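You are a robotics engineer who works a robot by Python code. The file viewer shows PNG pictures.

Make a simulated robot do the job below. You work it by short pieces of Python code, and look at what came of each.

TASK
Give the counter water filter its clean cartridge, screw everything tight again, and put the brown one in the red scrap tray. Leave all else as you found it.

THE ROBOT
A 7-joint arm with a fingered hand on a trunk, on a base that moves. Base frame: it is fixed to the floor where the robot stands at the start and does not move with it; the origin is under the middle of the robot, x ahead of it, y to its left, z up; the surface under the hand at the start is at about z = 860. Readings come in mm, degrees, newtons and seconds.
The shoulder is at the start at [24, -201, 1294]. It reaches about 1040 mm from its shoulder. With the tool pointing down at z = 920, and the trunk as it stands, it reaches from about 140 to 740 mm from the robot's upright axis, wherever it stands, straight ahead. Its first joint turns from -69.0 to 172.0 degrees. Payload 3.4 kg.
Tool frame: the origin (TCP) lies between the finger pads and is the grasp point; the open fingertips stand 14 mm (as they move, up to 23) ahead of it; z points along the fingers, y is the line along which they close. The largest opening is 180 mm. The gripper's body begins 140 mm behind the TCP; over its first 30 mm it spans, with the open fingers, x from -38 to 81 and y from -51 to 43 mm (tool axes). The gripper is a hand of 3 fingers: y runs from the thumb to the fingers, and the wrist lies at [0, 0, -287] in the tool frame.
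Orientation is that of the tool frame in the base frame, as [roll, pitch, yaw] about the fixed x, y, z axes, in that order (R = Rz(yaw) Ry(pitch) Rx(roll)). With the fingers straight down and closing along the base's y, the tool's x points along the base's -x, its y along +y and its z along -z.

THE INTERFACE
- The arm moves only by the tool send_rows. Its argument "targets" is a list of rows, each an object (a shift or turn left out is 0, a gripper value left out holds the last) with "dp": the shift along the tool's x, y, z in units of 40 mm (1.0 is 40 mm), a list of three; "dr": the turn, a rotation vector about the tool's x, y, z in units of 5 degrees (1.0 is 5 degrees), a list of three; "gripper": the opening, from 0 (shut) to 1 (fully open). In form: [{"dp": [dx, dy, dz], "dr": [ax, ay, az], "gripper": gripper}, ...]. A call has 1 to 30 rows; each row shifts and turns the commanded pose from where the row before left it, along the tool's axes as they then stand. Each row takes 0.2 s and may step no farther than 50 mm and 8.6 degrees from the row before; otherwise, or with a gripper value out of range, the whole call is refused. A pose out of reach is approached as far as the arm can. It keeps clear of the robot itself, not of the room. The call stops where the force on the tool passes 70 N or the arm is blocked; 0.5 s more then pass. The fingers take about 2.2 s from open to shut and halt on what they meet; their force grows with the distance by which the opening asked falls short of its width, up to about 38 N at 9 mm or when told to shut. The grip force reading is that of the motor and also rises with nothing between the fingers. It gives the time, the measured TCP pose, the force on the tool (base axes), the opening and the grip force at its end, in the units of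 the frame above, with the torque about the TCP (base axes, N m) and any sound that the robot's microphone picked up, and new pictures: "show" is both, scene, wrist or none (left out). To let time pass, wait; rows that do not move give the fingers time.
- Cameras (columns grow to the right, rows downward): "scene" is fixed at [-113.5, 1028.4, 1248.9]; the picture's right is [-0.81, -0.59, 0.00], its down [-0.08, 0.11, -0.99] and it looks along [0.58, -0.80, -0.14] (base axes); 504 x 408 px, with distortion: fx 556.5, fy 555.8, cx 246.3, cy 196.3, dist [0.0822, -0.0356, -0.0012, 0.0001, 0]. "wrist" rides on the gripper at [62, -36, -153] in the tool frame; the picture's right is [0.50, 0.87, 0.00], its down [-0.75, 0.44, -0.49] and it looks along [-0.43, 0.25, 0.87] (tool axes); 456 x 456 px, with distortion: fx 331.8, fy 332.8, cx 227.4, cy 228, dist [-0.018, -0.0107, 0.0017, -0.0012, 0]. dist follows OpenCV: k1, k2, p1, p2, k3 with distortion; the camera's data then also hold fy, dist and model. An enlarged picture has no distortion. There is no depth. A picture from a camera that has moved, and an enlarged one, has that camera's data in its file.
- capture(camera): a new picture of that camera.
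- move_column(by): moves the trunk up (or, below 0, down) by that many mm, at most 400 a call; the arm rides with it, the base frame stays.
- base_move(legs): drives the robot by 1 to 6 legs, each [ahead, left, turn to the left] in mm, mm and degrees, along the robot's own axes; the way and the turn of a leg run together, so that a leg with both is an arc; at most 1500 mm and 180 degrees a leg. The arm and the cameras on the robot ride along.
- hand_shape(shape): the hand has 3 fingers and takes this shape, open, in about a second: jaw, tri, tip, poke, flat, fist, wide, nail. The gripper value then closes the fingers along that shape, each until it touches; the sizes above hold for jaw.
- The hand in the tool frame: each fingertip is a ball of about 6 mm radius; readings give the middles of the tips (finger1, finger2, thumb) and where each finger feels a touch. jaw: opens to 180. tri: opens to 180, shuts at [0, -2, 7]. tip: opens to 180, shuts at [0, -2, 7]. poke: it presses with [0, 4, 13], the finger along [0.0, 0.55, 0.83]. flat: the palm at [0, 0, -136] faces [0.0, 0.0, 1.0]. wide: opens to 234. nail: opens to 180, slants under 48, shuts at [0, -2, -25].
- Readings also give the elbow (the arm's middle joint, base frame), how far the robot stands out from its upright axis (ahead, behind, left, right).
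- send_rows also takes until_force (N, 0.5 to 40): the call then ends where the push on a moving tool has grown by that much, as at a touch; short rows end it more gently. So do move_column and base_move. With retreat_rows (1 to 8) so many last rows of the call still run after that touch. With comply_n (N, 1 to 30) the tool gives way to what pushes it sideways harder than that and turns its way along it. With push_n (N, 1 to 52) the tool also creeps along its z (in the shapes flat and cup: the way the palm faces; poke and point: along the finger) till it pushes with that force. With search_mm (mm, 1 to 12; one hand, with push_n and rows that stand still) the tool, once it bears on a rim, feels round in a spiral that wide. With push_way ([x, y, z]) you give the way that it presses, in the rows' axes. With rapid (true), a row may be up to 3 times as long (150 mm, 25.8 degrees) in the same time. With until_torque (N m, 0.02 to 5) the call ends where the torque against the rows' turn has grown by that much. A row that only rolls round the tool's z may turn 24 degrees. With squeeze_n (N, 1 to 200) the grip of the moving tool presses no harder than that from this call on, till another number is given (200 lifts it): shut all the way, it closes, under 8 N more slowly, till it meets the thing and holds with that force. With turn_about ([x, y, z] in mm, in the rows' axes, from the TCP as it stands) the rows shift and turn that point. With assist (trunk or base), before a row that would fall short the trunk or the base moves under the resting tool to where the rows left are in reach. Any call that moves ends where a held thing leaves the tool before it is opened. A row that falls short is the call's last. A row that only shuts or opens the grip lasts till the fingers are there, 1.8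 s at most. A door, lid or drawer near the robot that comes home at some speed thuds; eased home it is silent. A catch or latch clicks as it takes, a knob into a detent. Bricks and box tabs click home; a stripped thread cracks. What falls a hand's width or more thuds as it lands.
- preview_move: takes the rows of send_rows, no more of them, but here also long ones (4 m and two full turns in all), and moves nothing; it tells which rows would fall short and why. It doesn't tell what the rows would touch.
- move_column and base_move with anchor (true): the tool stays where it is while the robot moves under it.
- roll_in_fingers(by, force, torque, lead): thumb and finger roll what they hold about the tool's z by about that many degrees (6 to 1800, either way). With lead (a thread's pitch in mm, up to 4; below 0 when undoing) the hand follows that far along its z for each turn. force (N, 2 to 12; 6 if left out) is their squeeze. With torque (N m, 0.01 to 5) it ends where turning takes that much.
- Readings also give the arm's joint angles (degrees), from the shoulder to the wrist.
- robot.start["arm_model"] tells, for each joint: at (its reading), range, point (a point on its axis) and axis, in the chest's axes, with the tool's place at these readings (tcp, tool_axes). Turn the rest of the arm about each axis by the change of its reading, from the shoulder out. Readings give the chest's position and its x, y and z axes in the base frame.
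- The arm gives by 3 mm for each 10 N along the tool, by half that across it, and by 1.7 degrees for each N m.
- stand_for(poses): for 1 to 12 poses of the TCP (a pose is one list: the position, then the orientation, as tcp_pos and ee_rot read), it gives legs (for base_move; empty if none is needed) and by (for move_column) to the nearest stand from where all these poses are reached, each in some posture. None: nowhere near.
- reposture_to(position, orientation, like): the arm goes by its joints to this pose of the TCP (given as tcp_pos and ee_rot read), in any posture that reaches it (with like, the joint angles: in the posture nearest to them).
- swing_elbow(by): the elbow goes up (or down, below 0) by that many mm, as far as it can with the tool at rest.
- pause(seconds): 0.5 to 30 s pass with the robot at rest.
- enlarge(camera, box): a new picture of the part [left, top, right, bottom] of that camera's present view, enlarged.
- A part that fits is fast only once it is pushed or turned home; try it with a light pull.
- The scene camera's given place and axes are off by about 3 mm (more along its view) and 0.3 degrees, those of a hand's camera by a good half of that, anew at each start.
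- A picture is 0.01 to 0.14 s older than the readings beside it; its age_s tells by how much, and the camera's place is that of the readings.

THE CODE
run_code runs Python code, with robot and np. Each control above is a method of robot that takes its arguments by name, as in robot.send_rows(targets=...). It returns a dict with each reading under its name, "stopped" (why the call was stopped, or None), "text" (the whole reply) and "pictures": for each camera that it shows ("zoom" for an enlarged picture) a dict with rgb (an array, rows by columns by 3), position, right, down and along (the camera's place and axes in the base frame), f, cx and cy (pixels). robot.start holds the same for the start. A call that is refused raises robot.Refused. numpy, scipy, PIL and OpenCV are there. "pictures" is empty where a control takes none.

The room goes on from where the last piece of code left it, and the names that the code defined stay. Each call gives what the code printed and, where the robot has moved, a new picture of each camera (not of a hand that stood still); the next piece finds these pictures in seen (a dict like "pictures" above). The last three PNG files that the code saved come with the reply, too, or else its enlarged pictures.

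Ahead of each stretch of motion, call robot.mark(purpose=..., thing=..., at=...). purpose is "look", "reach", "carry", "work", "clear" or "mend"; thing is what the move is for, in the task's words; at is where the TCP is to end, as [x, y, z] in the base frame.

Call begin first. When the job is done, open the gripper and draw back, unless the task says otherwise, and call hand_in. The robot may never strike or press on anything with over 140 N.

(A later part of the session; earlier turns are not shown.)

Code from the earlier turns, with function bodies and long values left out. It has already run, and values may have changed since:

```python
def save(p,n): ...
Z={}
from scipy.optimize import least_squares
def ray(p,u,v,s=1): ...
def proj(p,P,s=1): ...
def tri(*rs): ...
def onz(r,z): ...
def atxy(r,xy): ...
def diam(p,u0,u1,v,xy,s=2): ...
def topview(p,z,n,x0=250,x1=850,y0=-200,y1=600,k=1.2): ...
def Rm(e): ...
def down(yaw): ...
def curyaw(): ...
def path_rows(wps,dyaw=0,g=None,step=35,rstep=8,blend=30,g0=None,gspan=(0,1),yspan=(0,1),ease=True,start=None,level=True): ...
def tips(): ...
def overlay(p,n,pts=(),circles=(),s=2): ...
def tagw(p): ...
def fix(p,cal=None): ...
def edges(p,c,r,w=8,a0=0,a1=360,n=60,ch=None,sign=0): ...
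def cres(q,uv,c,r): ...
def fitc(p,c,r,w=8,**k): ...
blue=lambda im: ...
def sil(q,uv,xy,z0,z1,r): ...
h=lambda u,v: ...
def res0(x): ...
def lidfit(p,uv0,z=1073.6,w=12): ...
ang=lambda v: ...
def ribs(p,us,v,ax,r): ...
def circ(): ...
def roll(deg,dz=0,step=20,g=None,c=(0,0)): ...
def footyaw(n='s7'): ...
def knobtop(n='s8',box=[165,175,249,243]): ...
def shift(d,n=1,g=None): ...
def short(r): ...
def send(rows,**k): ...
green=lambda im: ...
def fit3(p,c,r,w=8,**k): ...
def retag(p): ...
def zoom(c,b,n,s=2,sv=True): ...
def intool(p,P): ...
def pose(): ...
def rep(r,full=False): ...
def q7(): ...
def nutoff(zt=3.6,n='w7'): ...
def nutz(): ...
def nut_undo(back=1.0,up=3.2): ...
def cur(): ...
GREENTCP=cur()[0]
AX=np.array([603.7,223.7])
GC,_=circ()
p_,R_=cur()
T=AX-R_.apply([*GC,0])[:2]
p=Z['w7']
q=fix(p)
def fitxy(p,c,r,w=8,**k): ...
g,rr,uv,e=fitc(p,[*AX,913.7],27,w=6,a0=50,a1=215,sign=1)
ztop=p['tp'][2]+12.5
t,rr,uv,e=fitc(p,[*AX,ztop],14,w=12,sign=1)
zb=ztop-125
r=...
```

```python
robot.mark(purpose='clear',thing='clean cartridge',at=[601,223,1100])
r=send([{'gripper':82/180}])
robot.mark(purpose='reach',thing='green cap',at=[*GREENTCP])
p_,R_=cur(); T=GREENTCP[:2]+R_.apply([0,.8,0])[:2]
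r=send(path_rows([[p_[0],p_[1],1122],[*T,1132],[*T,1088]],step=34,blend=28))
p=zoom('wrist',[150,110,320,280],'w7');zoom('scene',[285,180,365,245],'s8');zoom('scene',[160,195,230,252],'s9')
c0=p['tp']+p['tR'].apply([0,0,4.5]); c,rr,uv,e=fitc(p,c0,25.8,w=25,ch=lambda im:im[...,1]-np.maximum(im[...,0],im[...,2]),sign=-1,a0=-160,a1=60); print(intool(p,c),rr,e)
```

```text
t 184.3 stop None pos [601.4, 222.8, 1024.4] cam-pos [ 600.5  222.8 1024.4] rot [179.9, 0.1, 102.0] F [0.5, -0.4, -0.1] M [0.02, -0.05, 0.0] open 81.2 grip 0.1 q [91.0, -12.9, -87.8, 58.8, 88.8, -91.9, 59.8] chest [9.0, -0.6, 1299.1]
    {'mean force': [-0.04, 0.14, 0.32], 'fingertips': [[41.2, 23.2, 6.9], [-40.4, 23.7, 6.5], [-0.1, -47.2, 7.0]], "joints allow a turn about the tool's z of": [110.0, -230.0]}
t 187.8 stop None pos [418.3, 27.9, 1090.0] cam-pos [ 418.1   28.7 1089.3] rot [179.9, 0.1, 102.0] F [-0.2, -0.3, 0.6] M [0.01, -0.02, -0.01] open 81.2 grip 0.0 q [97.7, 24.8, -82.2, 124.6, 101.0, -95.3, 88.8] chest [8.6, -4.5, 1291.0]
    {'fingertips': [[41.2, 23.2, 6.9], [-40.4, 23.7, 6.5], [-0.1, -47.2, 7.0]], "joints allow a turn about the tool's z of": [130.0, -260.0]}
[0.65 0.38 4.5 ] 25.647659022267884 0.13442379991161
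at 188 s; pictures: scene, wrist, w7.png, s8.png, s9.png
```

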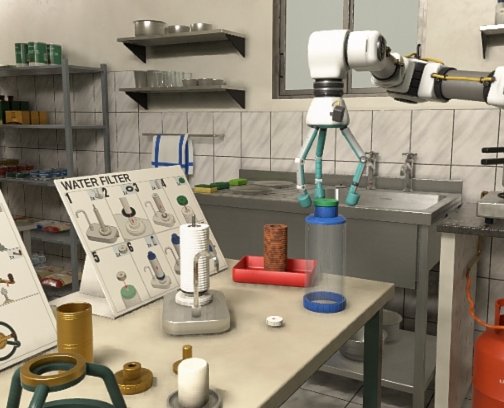

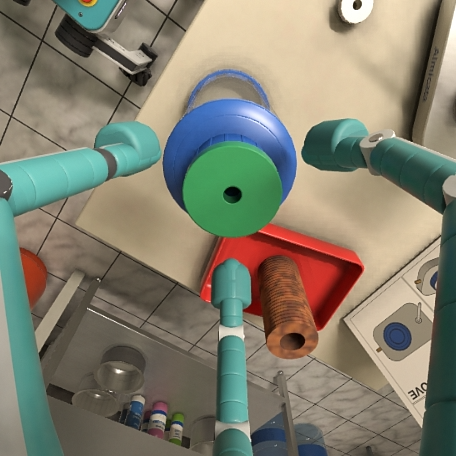

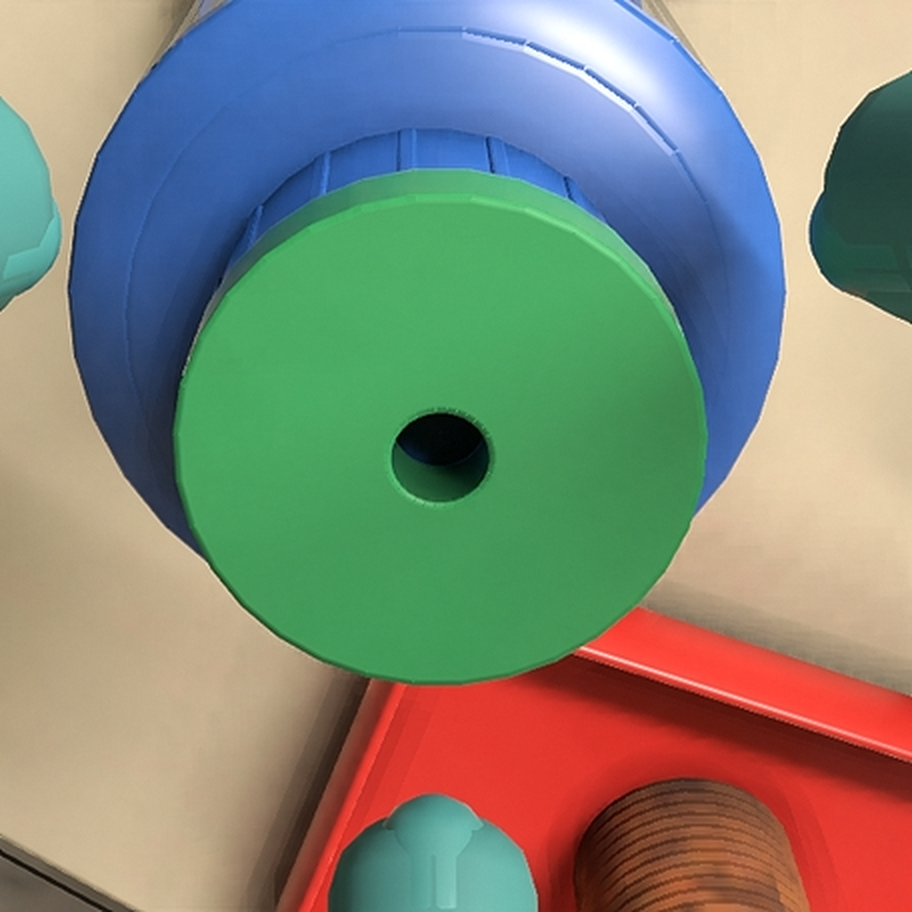

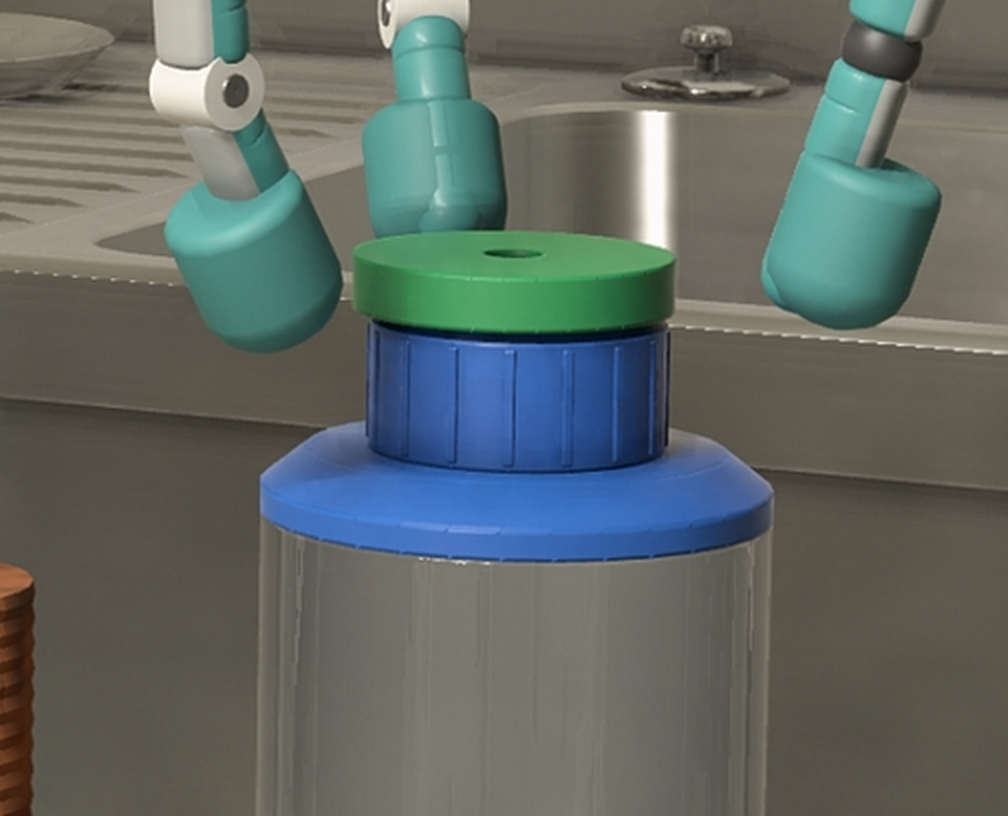

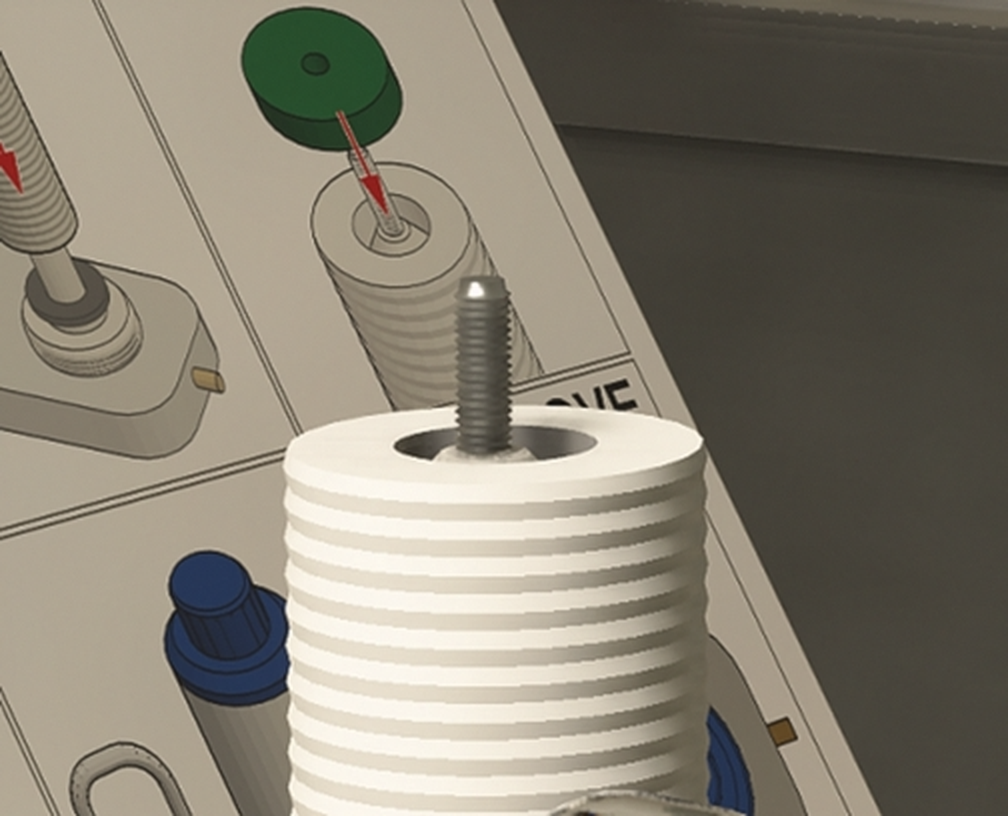

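```python
Z['white0']=Z['s9']
r=send([{'dp':[0,-.5/40,1.8/40]},{'gripper':0}],squeeze_n=7); GC,_=circ(); print(GC,_)
p=zoom('wrist',[150,110,320,280],'w7')
c0=p['tp']+p['tR'].apply([0,0,4.5]); c,rr,uv,e=fitc(p,c0,25.8,w=25,ch=lambda im:im[...,1]-np.maximum(im[...,0],im[...,2]),sign=-1,a0=-160,a1=60); GO=intool(p,c); print(GO,rr,e)
robot.mark(purpose='carry',thing='green cap (onto the stud)',at=[*AX,1052])
p_,R_=cur(); T=AX-R_.apply([*GO[:2],0])[:2]
if abs(_-29.2)<1.3:
    r=send(path_rows([[p_[0],p_[1],1122],[*T,1115],[*T,1079]],step=34,blend=24))
zoom('wrist',[150,110,320,280],'w7');zoom('scene',[160,185,230,242],'s8')
```

```text
t 189.8 stop None pos [418.0, 28.5, 1086.7] cam-pos [ 417.7   29.  1085.4] rot [179.9, 0.1, 101.9] F [0.3, 0.4, 0.3] M [0.01, -0.01, -0.04] open 48.9 grip 7.2 q [98.3, 24.8, -82.9, 124.7, 101.1, -94.6, 88.7] chest [7.6, -2.6, 1291.1]
    {'fingertips': [[23.9, 13.6, 7.9], [-25.7, 15.5, 7.0], [0.1, -30.1, 6.7]], 'touch': [[21.8, 12.0, 7.1], [-22.2, 14.5, 7.6], [-1.0, -26.2, 7.1]], "joints allow a turn about the tool's z of": [130.0, -260.0]}
[-1.49 -0.9 ] 29.241361804526875
[-2.07  0.37  4.5 ] 25.998720597860522 0.17063660717950468
t 193.4 stop None pos [603.7, 223.6, 1078.7] cam-pos [ 602.4  224.5 1077.9] rot [179.9, -0.1, 101.9] F [-0.5, 0.3, 0.0] M [0.01, -0.01, 0.02] open 48.0 grip 6.7 q [99.6, -14.4, -88.1, 55.3, 96.8, -94.4, 58.1] chest [10.3, -0.5, 1280.4]
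    {'fingertips': [[24.6, 14.6, 7.0], [-25.7, 15.5, 7.0], [0.1, -30.1, 6.7]], 'touch': [[21.1, 12.5, 7.1], [-21.9, 13.2, 7.0], [-1.2, -26.4, 6.7]], "joints allow a turn about the tool's z of": [110.0, -230.0]}
at 193 s; pictures: scene, wrist, w7.png, s8.png
```

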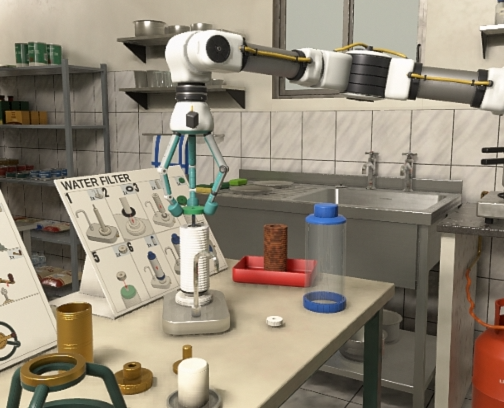

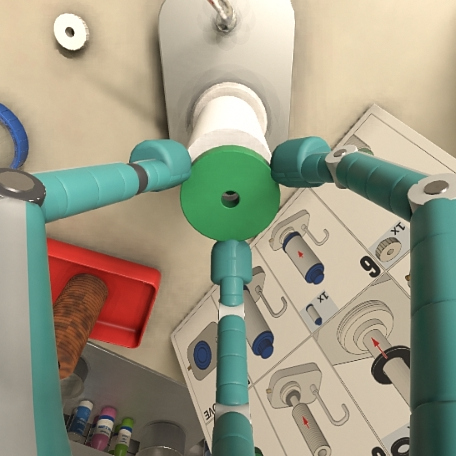

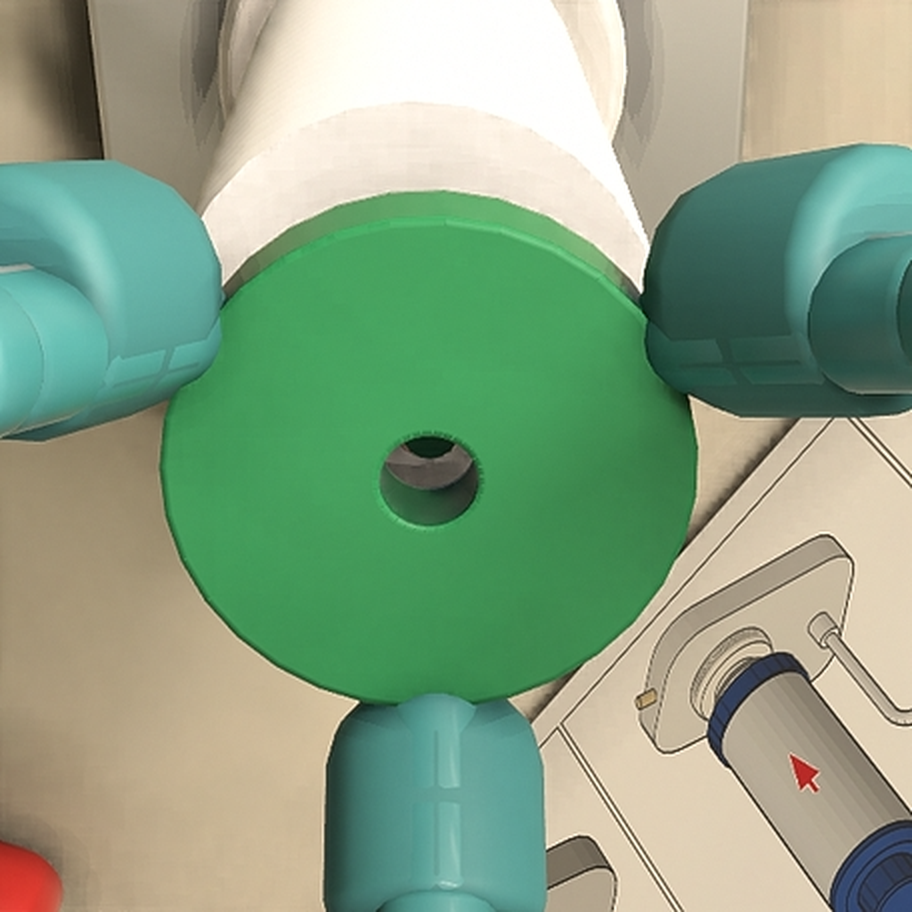

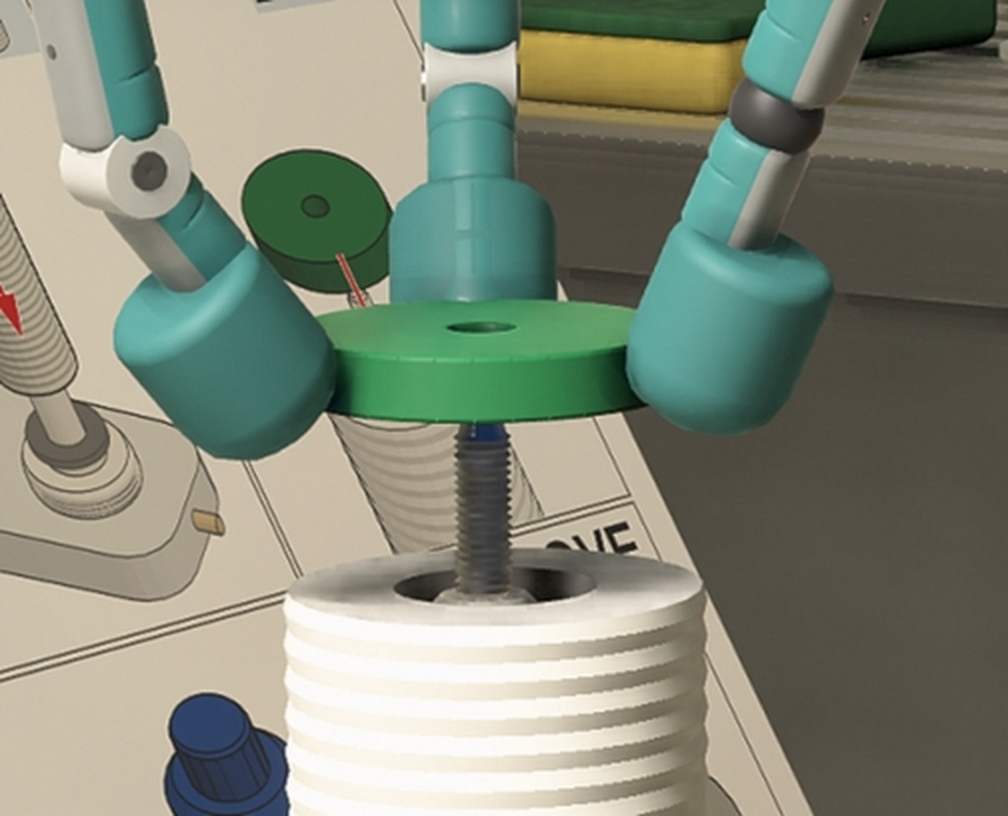

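```python
r=send(shift([0,0,-32],12),until_force=2)
zoom('wrist',[150,110,320,280],'w7');zoom('scene',[160,195,230,252],'s8')
```

```text
t 196.3 stop stopped in row 12: the force on the tool changed by as much as was asked; the commanded pose now lies on the row's line, as far along as the tool got pos [604.0, 224.5, 1051.9] cam-pos [ 601.5  224.6 1051. ] rot [179.9, -0.1, 101.9] F [0.0, 0.3, 0.0] M [0.03, 0.01, 0.01] open 48.0 grip 6.7 q [97.2, -13.8, -89.0, 56.8, 95.1, -92.8, 58.9] chest [10.0, -0.7, 1280.4]
    {'fingertips': [[25.1, 15.1, 6.8], [-25.4, 15.9, 7.4], [0.8, -28.1, 6.7]], 'touch': [[22.2, 11.8, 6.6], [-22.0, 13.0, 7.2], [-0.9, -25.4, 7.5]], "joints allow a turn about the tool's z of": [110.0, -230.0], 'stopped in row 12': "the force on the tool changed by as much as was asked; the commanded pose now lies on the row's line, as far along as the tool got"}
at 196 s; pictures: scene, wrist, w7.png, s8.png
```

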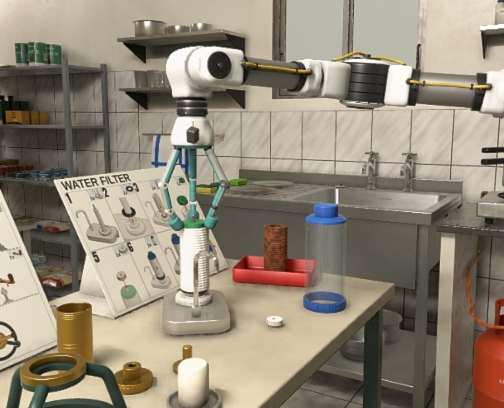

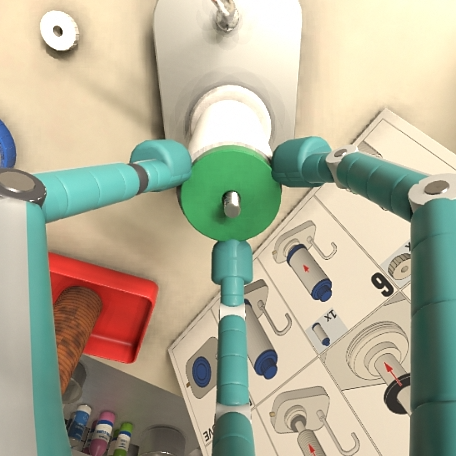

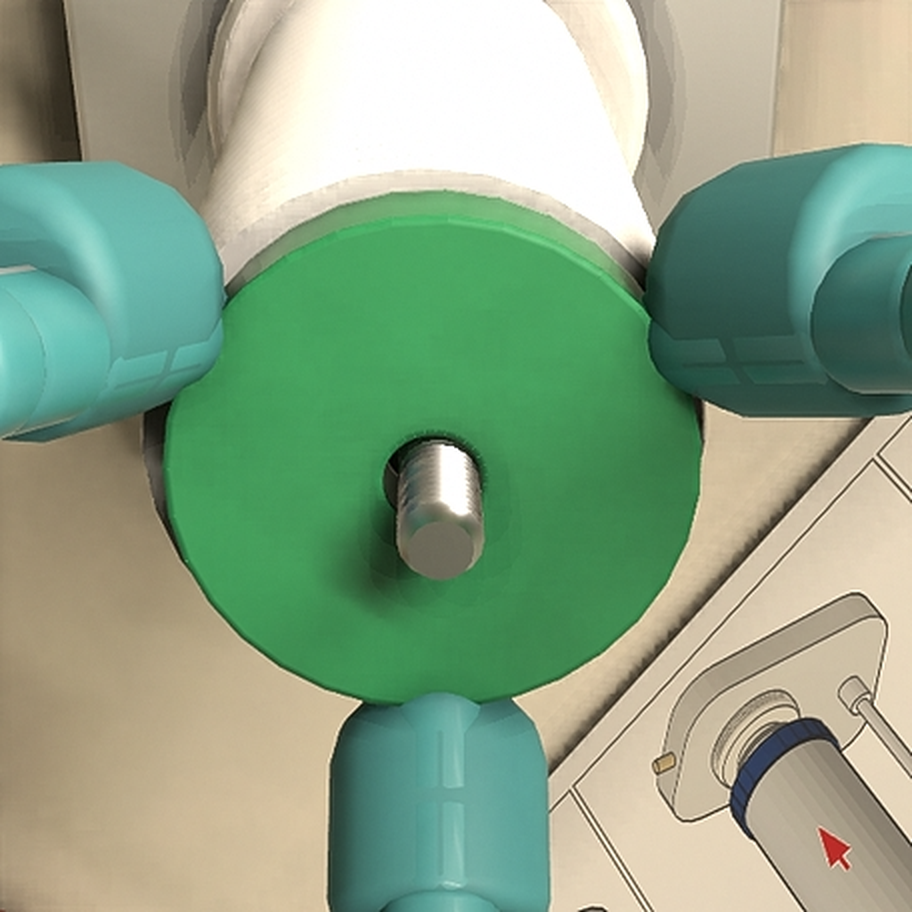

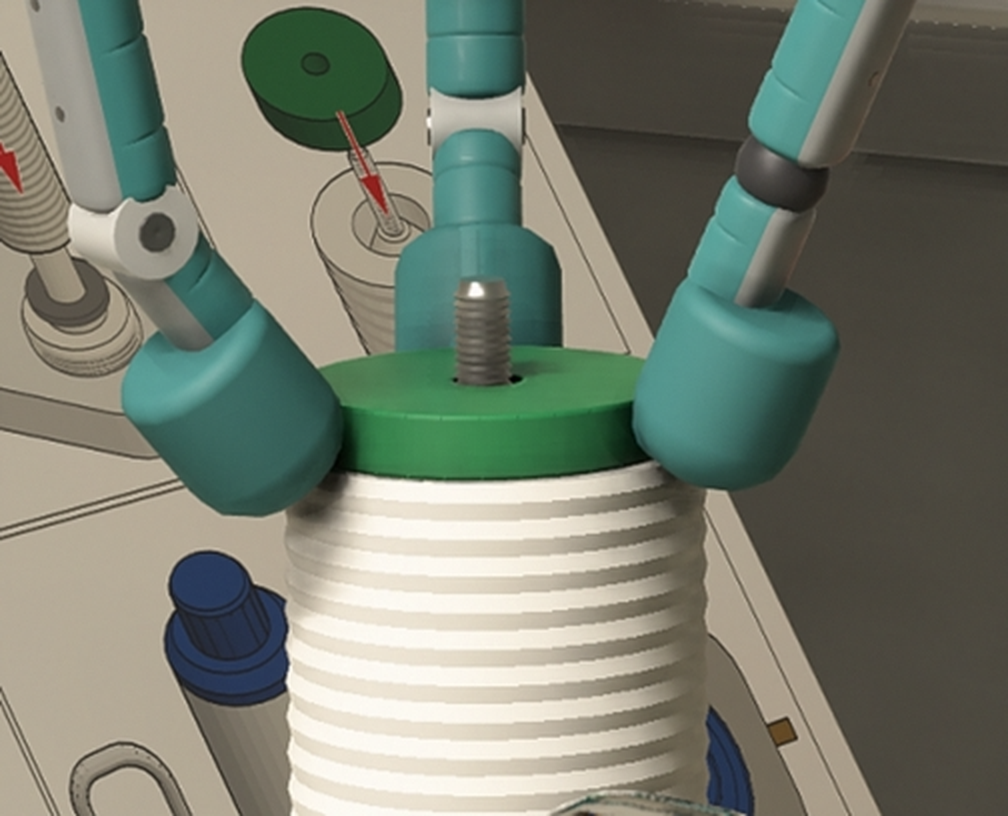

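```python
robot.mark(purpose='clear',thing='green cap',at=[603,224,1100])
r=send([{'gripper':72/180}])
robot.mark(purpose='reach',thing='nut',at=[439.5,184,877])
p_,R_=cur(); T=np.array([439.5,184])
r=send(path_rows([[p_[0],p_[1],1112],[470,190,1085],[*T,990],[*T,899]],dyaw=85,g=58,g0=72,gspan=(.25,.6),step=36,blend=36,yspan=(.1,.85)))
p=zoom('wrist',[150,110,320,280],'w7');zoom('scene',[235,285,315,350],'s8');zoom('scene',[160,195,230,252],'s9')
c,rr,uv,e=fitc(p,[*T,874],4.36,w=14,sign=1); print(c,rr,e,intool(p,c))
```

```text
t 197.7 stop None pos [604.0, 224.7, 1051.6] cam-pos [ 601.6  224.8 1050.8] rot [179.9, -0.1, 101.9] F [0.1, -0.7, 0.0] M [0.0, -0.01, -0.01] open 71.6 grip 0.0 q [97.2, -13.8, -89.0, 56.9, 95.1, -92.7, 58.9] chest [10.2, -0.6, 1280.4]
    {'mean force': [-0.07, 0.21, 0.43], 'fingertips': [[36.1, 21.1, 6.9], [-35.8, 20.8, 6.3], [-0.4, -41.9, 7.2]], "joints allow a turn about the tool's z of": [110.0, -230.0]}
t 202.1 stop None pos [439.4, 183.1, 901.0] cam-pos [438.8 183.  900.5] rot [-180.0, -0.4, -172.9] F [0.1, 0.2, 0.7] M [0.0, -0.01, 0.0] open 59.0 grip 0.0 q [83.4, 1.5, -98.1, 101.1, 81.2, -83.5, 3.6] chest [9.2, -1.8, 1291.2]
    {'fingertips': [[30.7, 18.9, 7.9], [-30.6, 17.0, 7.4], [-0.1, -36.1, 7.2]], "joints allow a turn about the tool's z of": [180.0, -170.0]}
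[439.89 184.37 874.  ] 4.368229881780998 0.1538400290082289 [-1.41  1.16 26.49]
at 202 s; pictures: scene, wrist, w7.png, s8.png, s9.png
```

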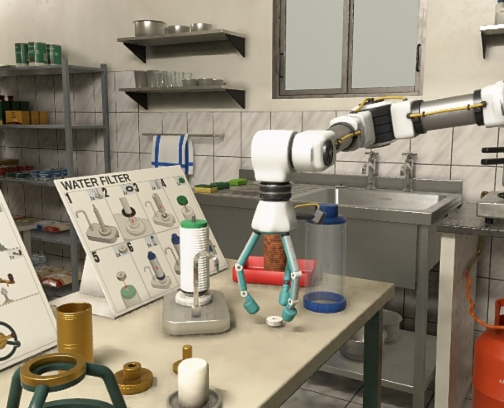

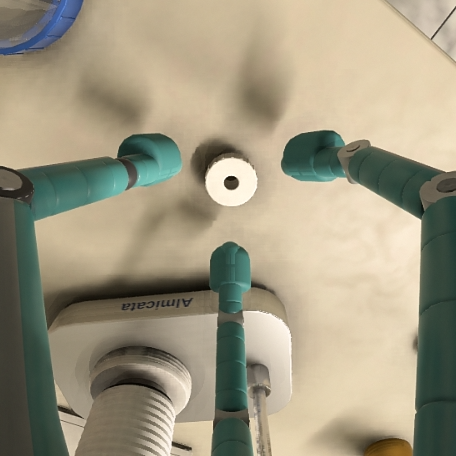

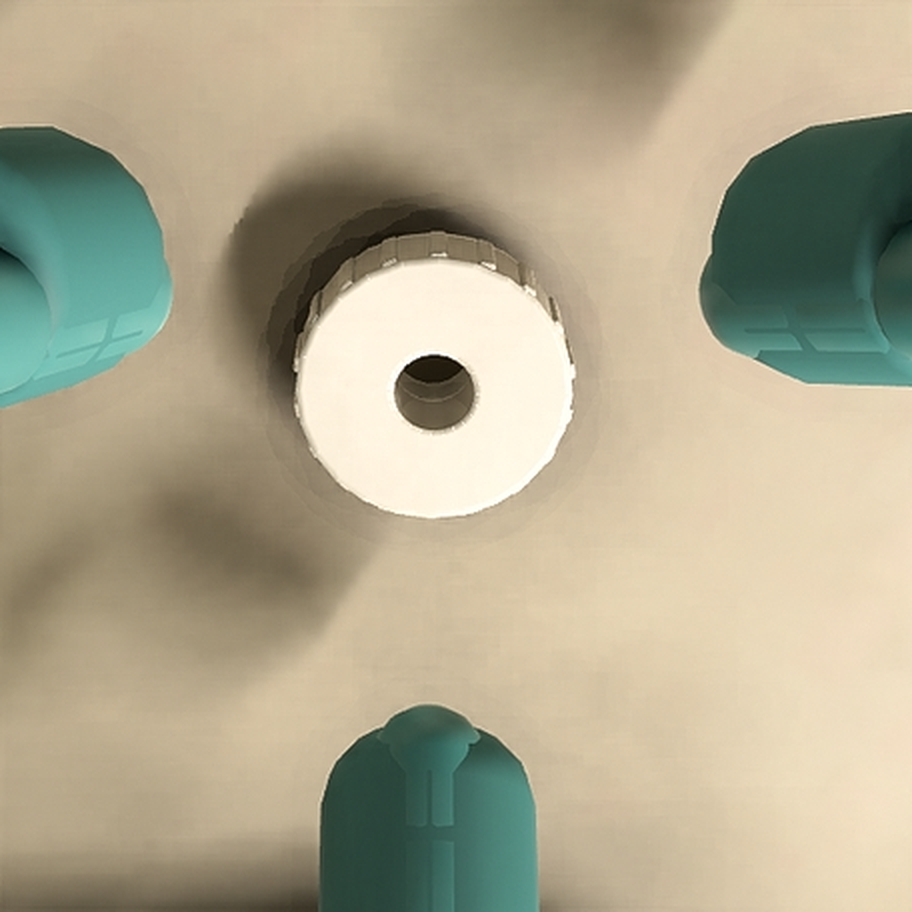

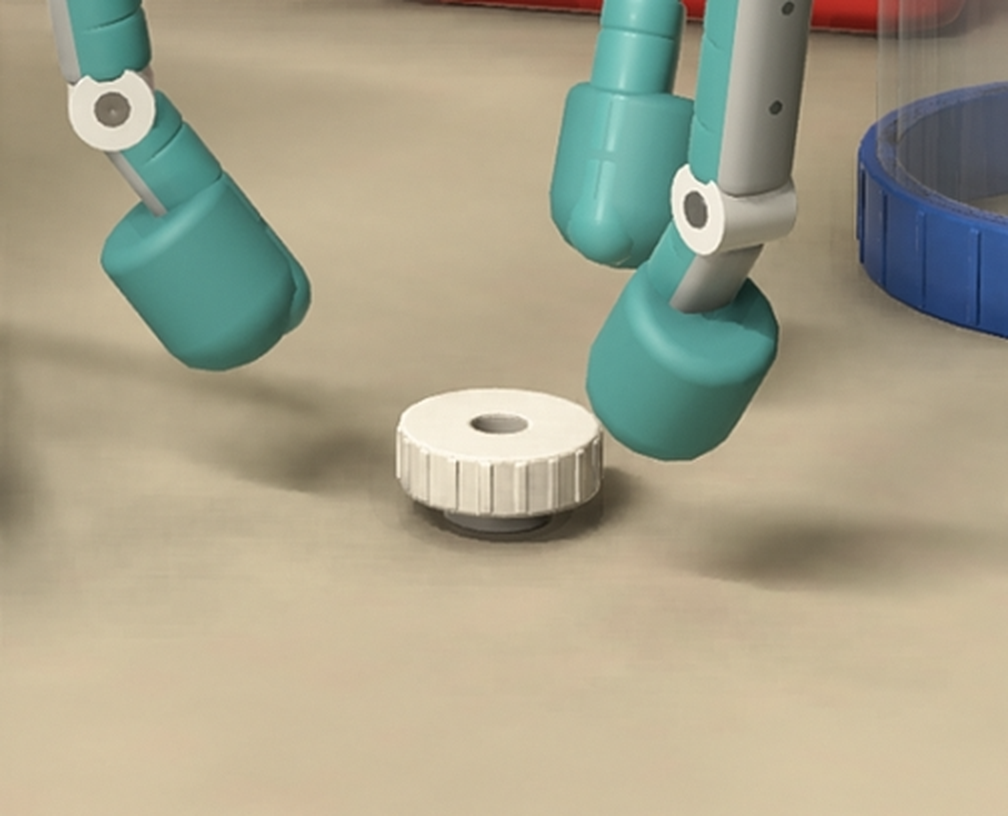

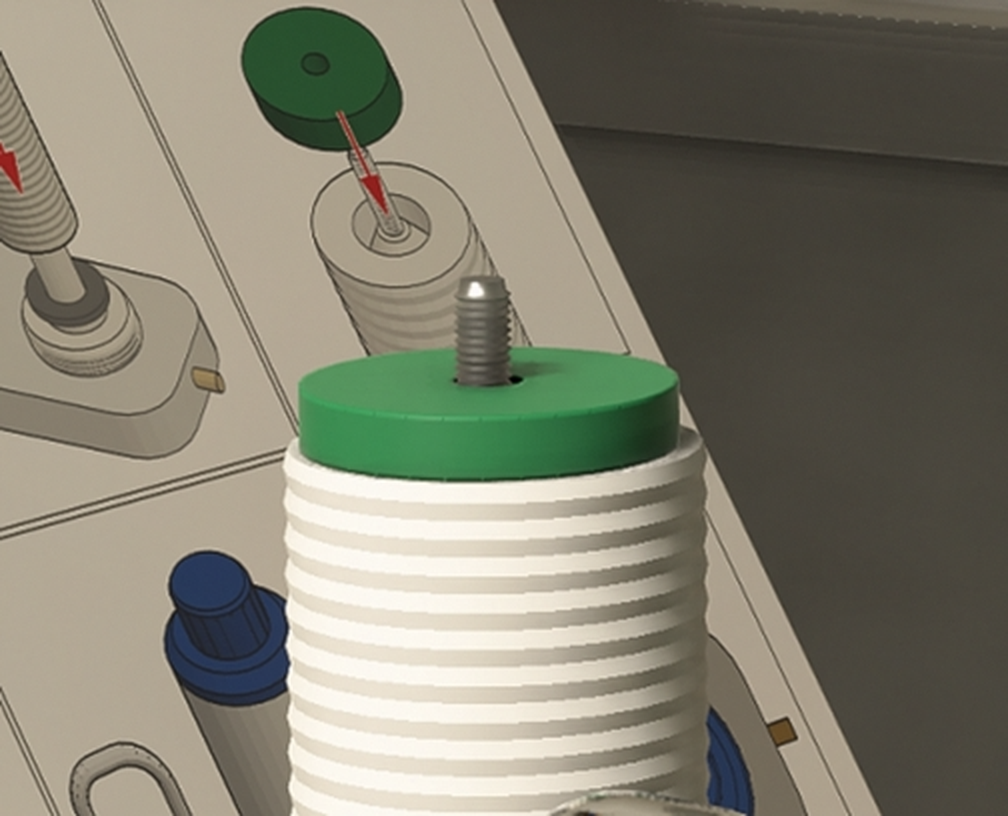

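```python
d=np.array([-1.3,.4,23.3])
r=send([{'dp':(d*f/40).tolist()} for f in(.25,.25,.2,.15,.1,.05)],until_force=2.5)
r=send([{'gripper':0}],squeeze_n=9); print(circ(),nutoff())
zoom('scene',[245,295,305,344],'s8')
```

```text
t 203.6 stop None pos [440.5, 183.6, 877.8] cam-pos [439.7 183.2 877.1] rot [-180.0, -0.4, -172.9] F [0.0, 0.2, 0.0] M [-0.01, -0.05, 0.0] open 59.0 grip 0.0 q [82.5, 1.0, -100.3, 99.7, 80.0, -81.3, 3.1] chest [9.1, -1.1, 1288.4]
    {'fingertips': [[30.7, 18.9, 7.9], [-30.6, 17.0, 7.4], [-0.1, -36.1, 7.2]], "joints allow a turn about the tool's z of": [180.0, -170.0]}
t 205.8 stop None pos [440.7, 183.7, 877.8] cam-pos [439.8 183.3 877.1] rot [179.9, -0.3, -172.9] F [-0.3, 0.4, -0.7] M [-0.01, -0.03, -0.03] open 27.3 grip 9.5 q [82.5, 1.0, -100.3, 99.7, 80.0, -81.3, 3.2] chest [9.1, -1.0, 1288.4]
    {'mean force': [-0.04, 0.06, 0.02], 'fingertips': [[14.9, 9.1, 5.6], [-14.7, 9.3, 7.0], [-0.3, -19.1, 6.6]], 'touch': [[12.4, 5.4, 5.7], [-11.6, 7.7, 6.7], [-0.4, -15.3, 6.1]], "joints allow a turn about the tool's z of": [180.0, -170.0]}
(array([ 0.03, -1.08]), np.float64(18.021327779582716)) (array([-1.61, -0.23,  3.59]), np.float64(4.383631536180733), 0.12916064089716522)
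at 206 s; pictures: scene, wrist, w7.png, s8.png
```

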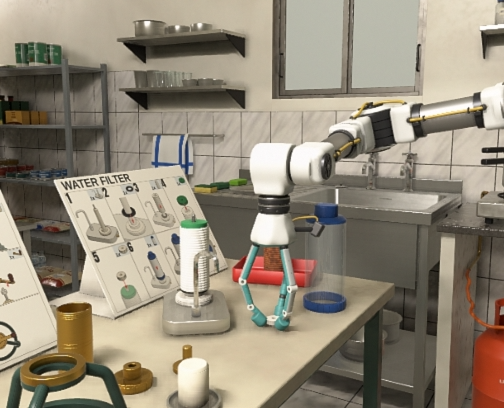

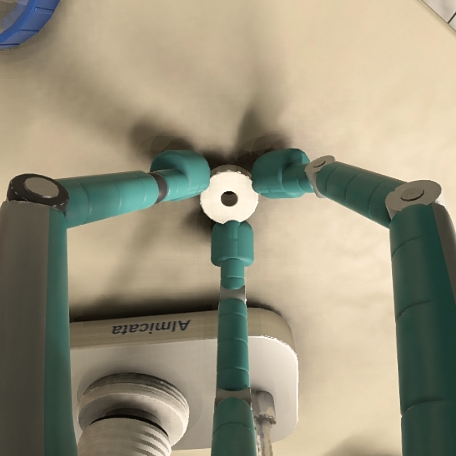

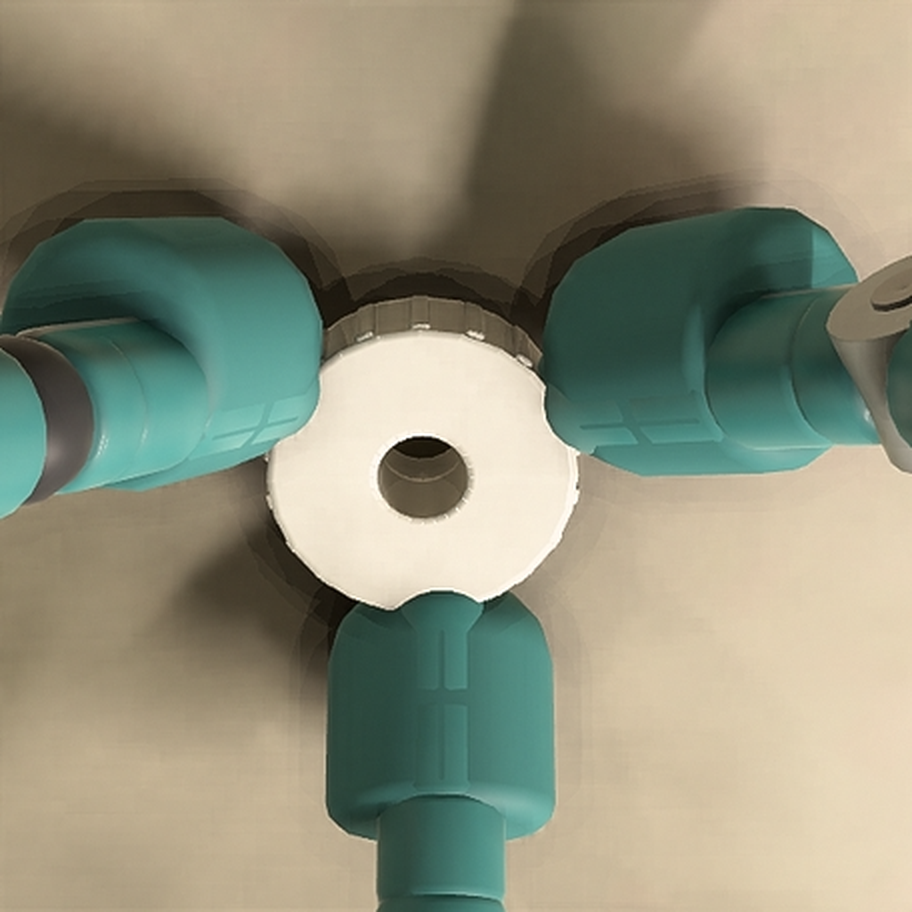

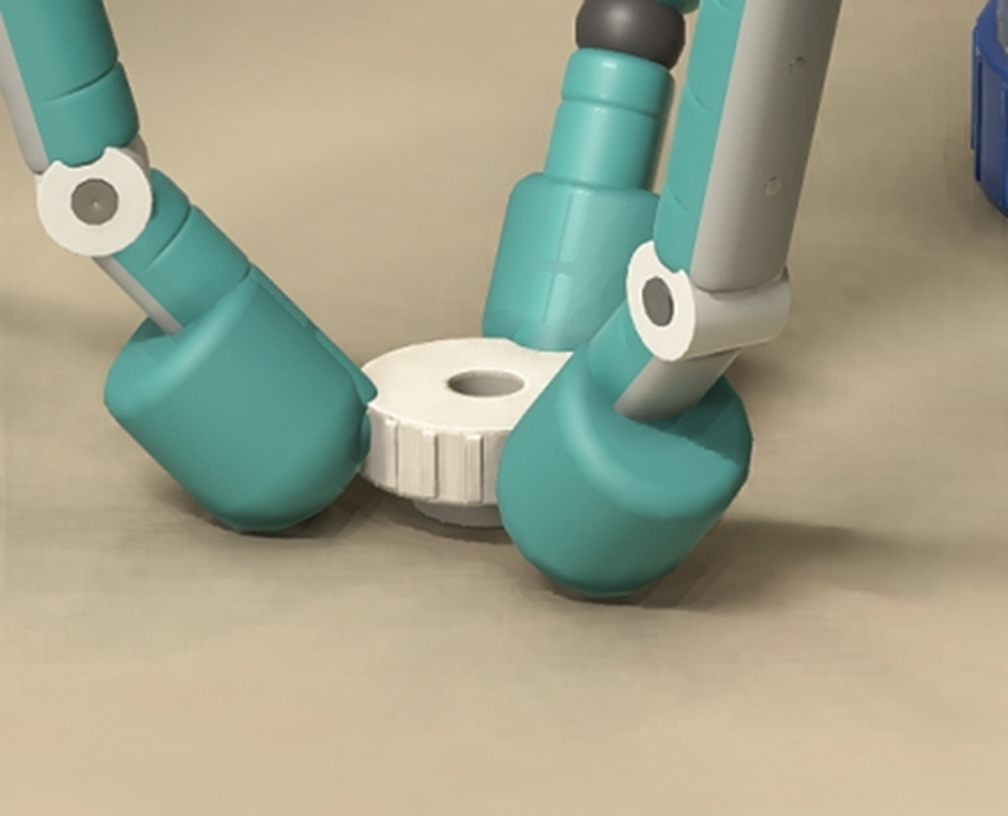

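```python
NO=np.array([-1.3,-.4])
robot.mark(purpose='carry',thing='nut (onto the stud)',at=[*AX,1072])
p_,R_=cur(); y0=ang(R_.as_matrix()[:,0]); dy=(-42-y0)%360; T=AX-down(-42).apply([*NO,0])[:2]; print(dy,T)
r=send(path_rows([[p_[0],p_[1],1000],[500,200,1112],[*T,1118],[*T,1083]],dyaw=dy,step=36,blend=40,yspan=(.1,.92)))
print(circ(),nutoff());zoom('scene',[160,185,230,242],'s8')
```

```text
130.97904723178345 [604.4  222.53]
t 211.3 stop None pos [604.9, 224.6, 1082.7] cam-pos [ 604.3  223.4 1084.2] rot [-180.0, -0.4, -42.0] F [0.1, 0.1, -0.7] M [0.02, -0.02, 0.01] open 27.3 grip 9.0 q [95.1, -14.7, -82.8, 55.3, 89.3, -97.5, -157.9] chest [9.2, -0.1, 1295.8]
    {'fingertips': [[14.9, 7.7, 7.4], [-14.4, 7.8, 6.5], [0.1, -20.1, 6.4]], 'touch': [[13.0, 5.1, 7.2], [-12.5, 5.3, 6.9], [-0.6, -16.3, 7.1]], "joints allow a turn about the tool's z of": [330.0, -10.0]}
(array([ 0.22, -2.32]), np.float64(17.778388789446804)) (array([-1.25, -1.65,  3.59]), np.float64(4.406419365890437), 0.07671544162312921)
at 211 s; pictures: scene, wrist, w7.png, s8.png
```

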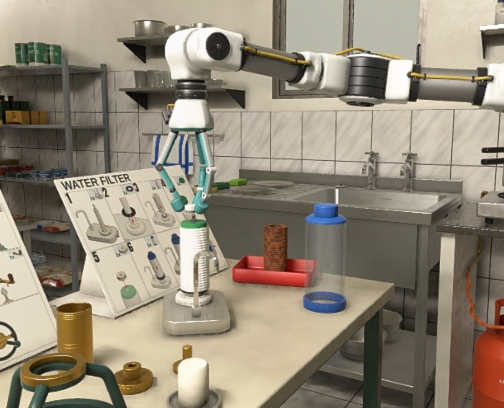

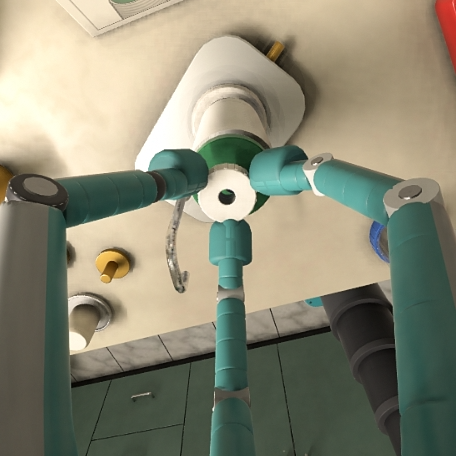

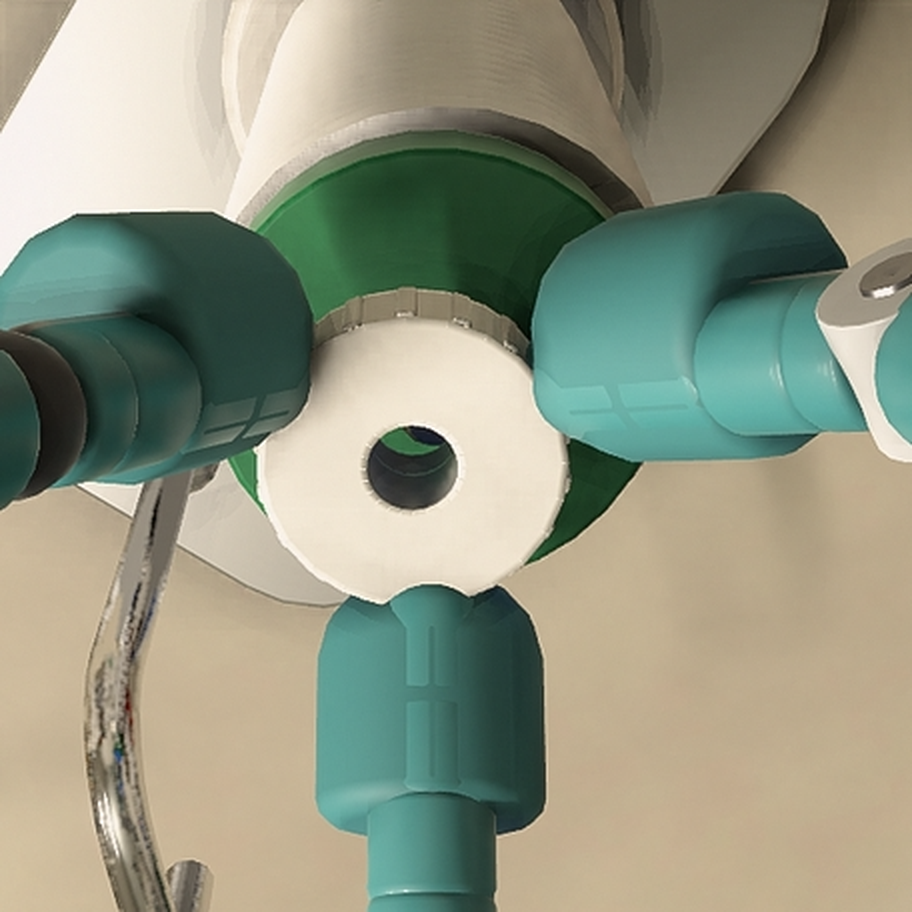

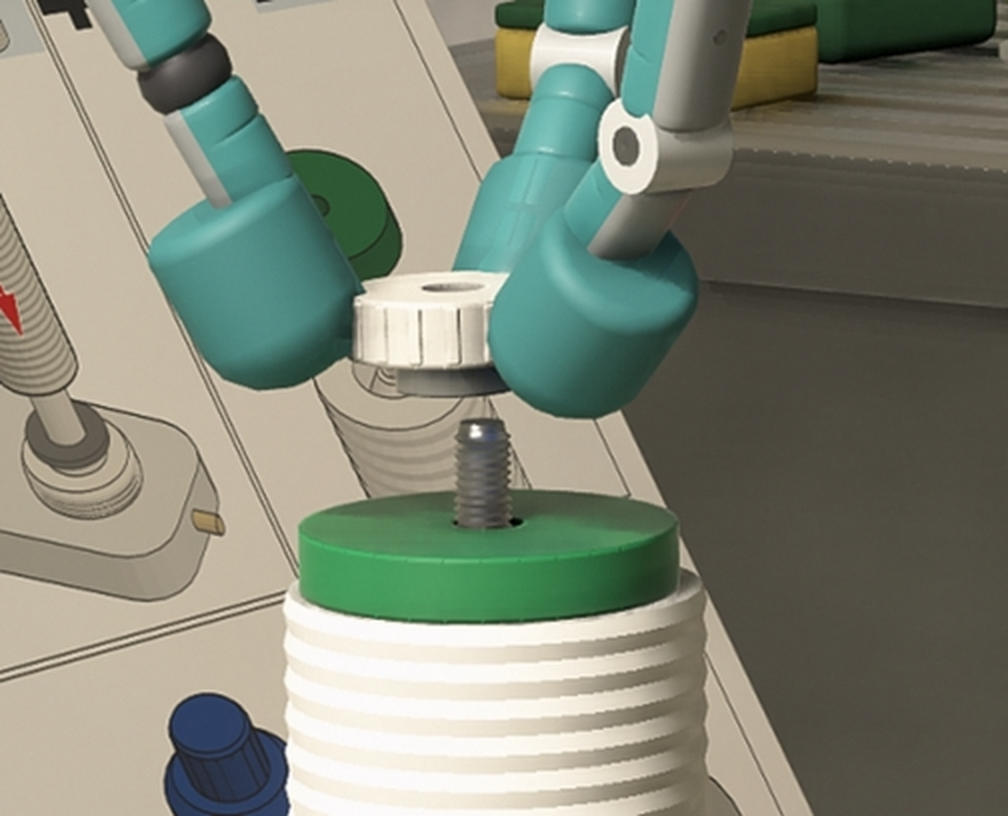

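```python
p=Z['w7']; q=fix(p); sc=fix(Z['s8'])
zn=atxy(ray(sc,453,287,2),AX)[2]
nw=onz(ray(q,413,468,2),zn); ns=atxy(ray(sc,453,287,2),AX); ss=atxy(ray(sc,482,421,2),AX); print('nut wrist',nw,'nut scene',ns,'stud scene',ss)
g,e=fitxy(p,[*AX,1047.7],25.85,w=12,ch=lambda im:im[...,1]-np.maximum(im[...,0],im[...,2]),sign=-1,a0=-100,a1=40); print('disc (bottom rim incl.)',g,e)
p2=zoom('wrist',[205,175,250,220],'w8')
overlay(fix(p2),'w8',[[*AX,1062.2],[*nw[:2],1062.2]],[([*AX,1062.2],2.9),([*AX,1061],3.9),([*nw[:2],zn-13.7],4.3),([*nw[:2],zn],4.36)])
overlay(q,'w7',[],[([*AX,1047.7],25.85),([*AX,1039],25.85)])
```

```text
nut wrist [ 604.5  225.3 1080.8] nut scene [ 606.   225.8 1080.8] stud scene [ 603.2  223.3 1062.2]
disc (bottom rim incl.) [602.33 223.06] 0.640503648848713
at 211 s; pictures: w8.png, w7.png
```

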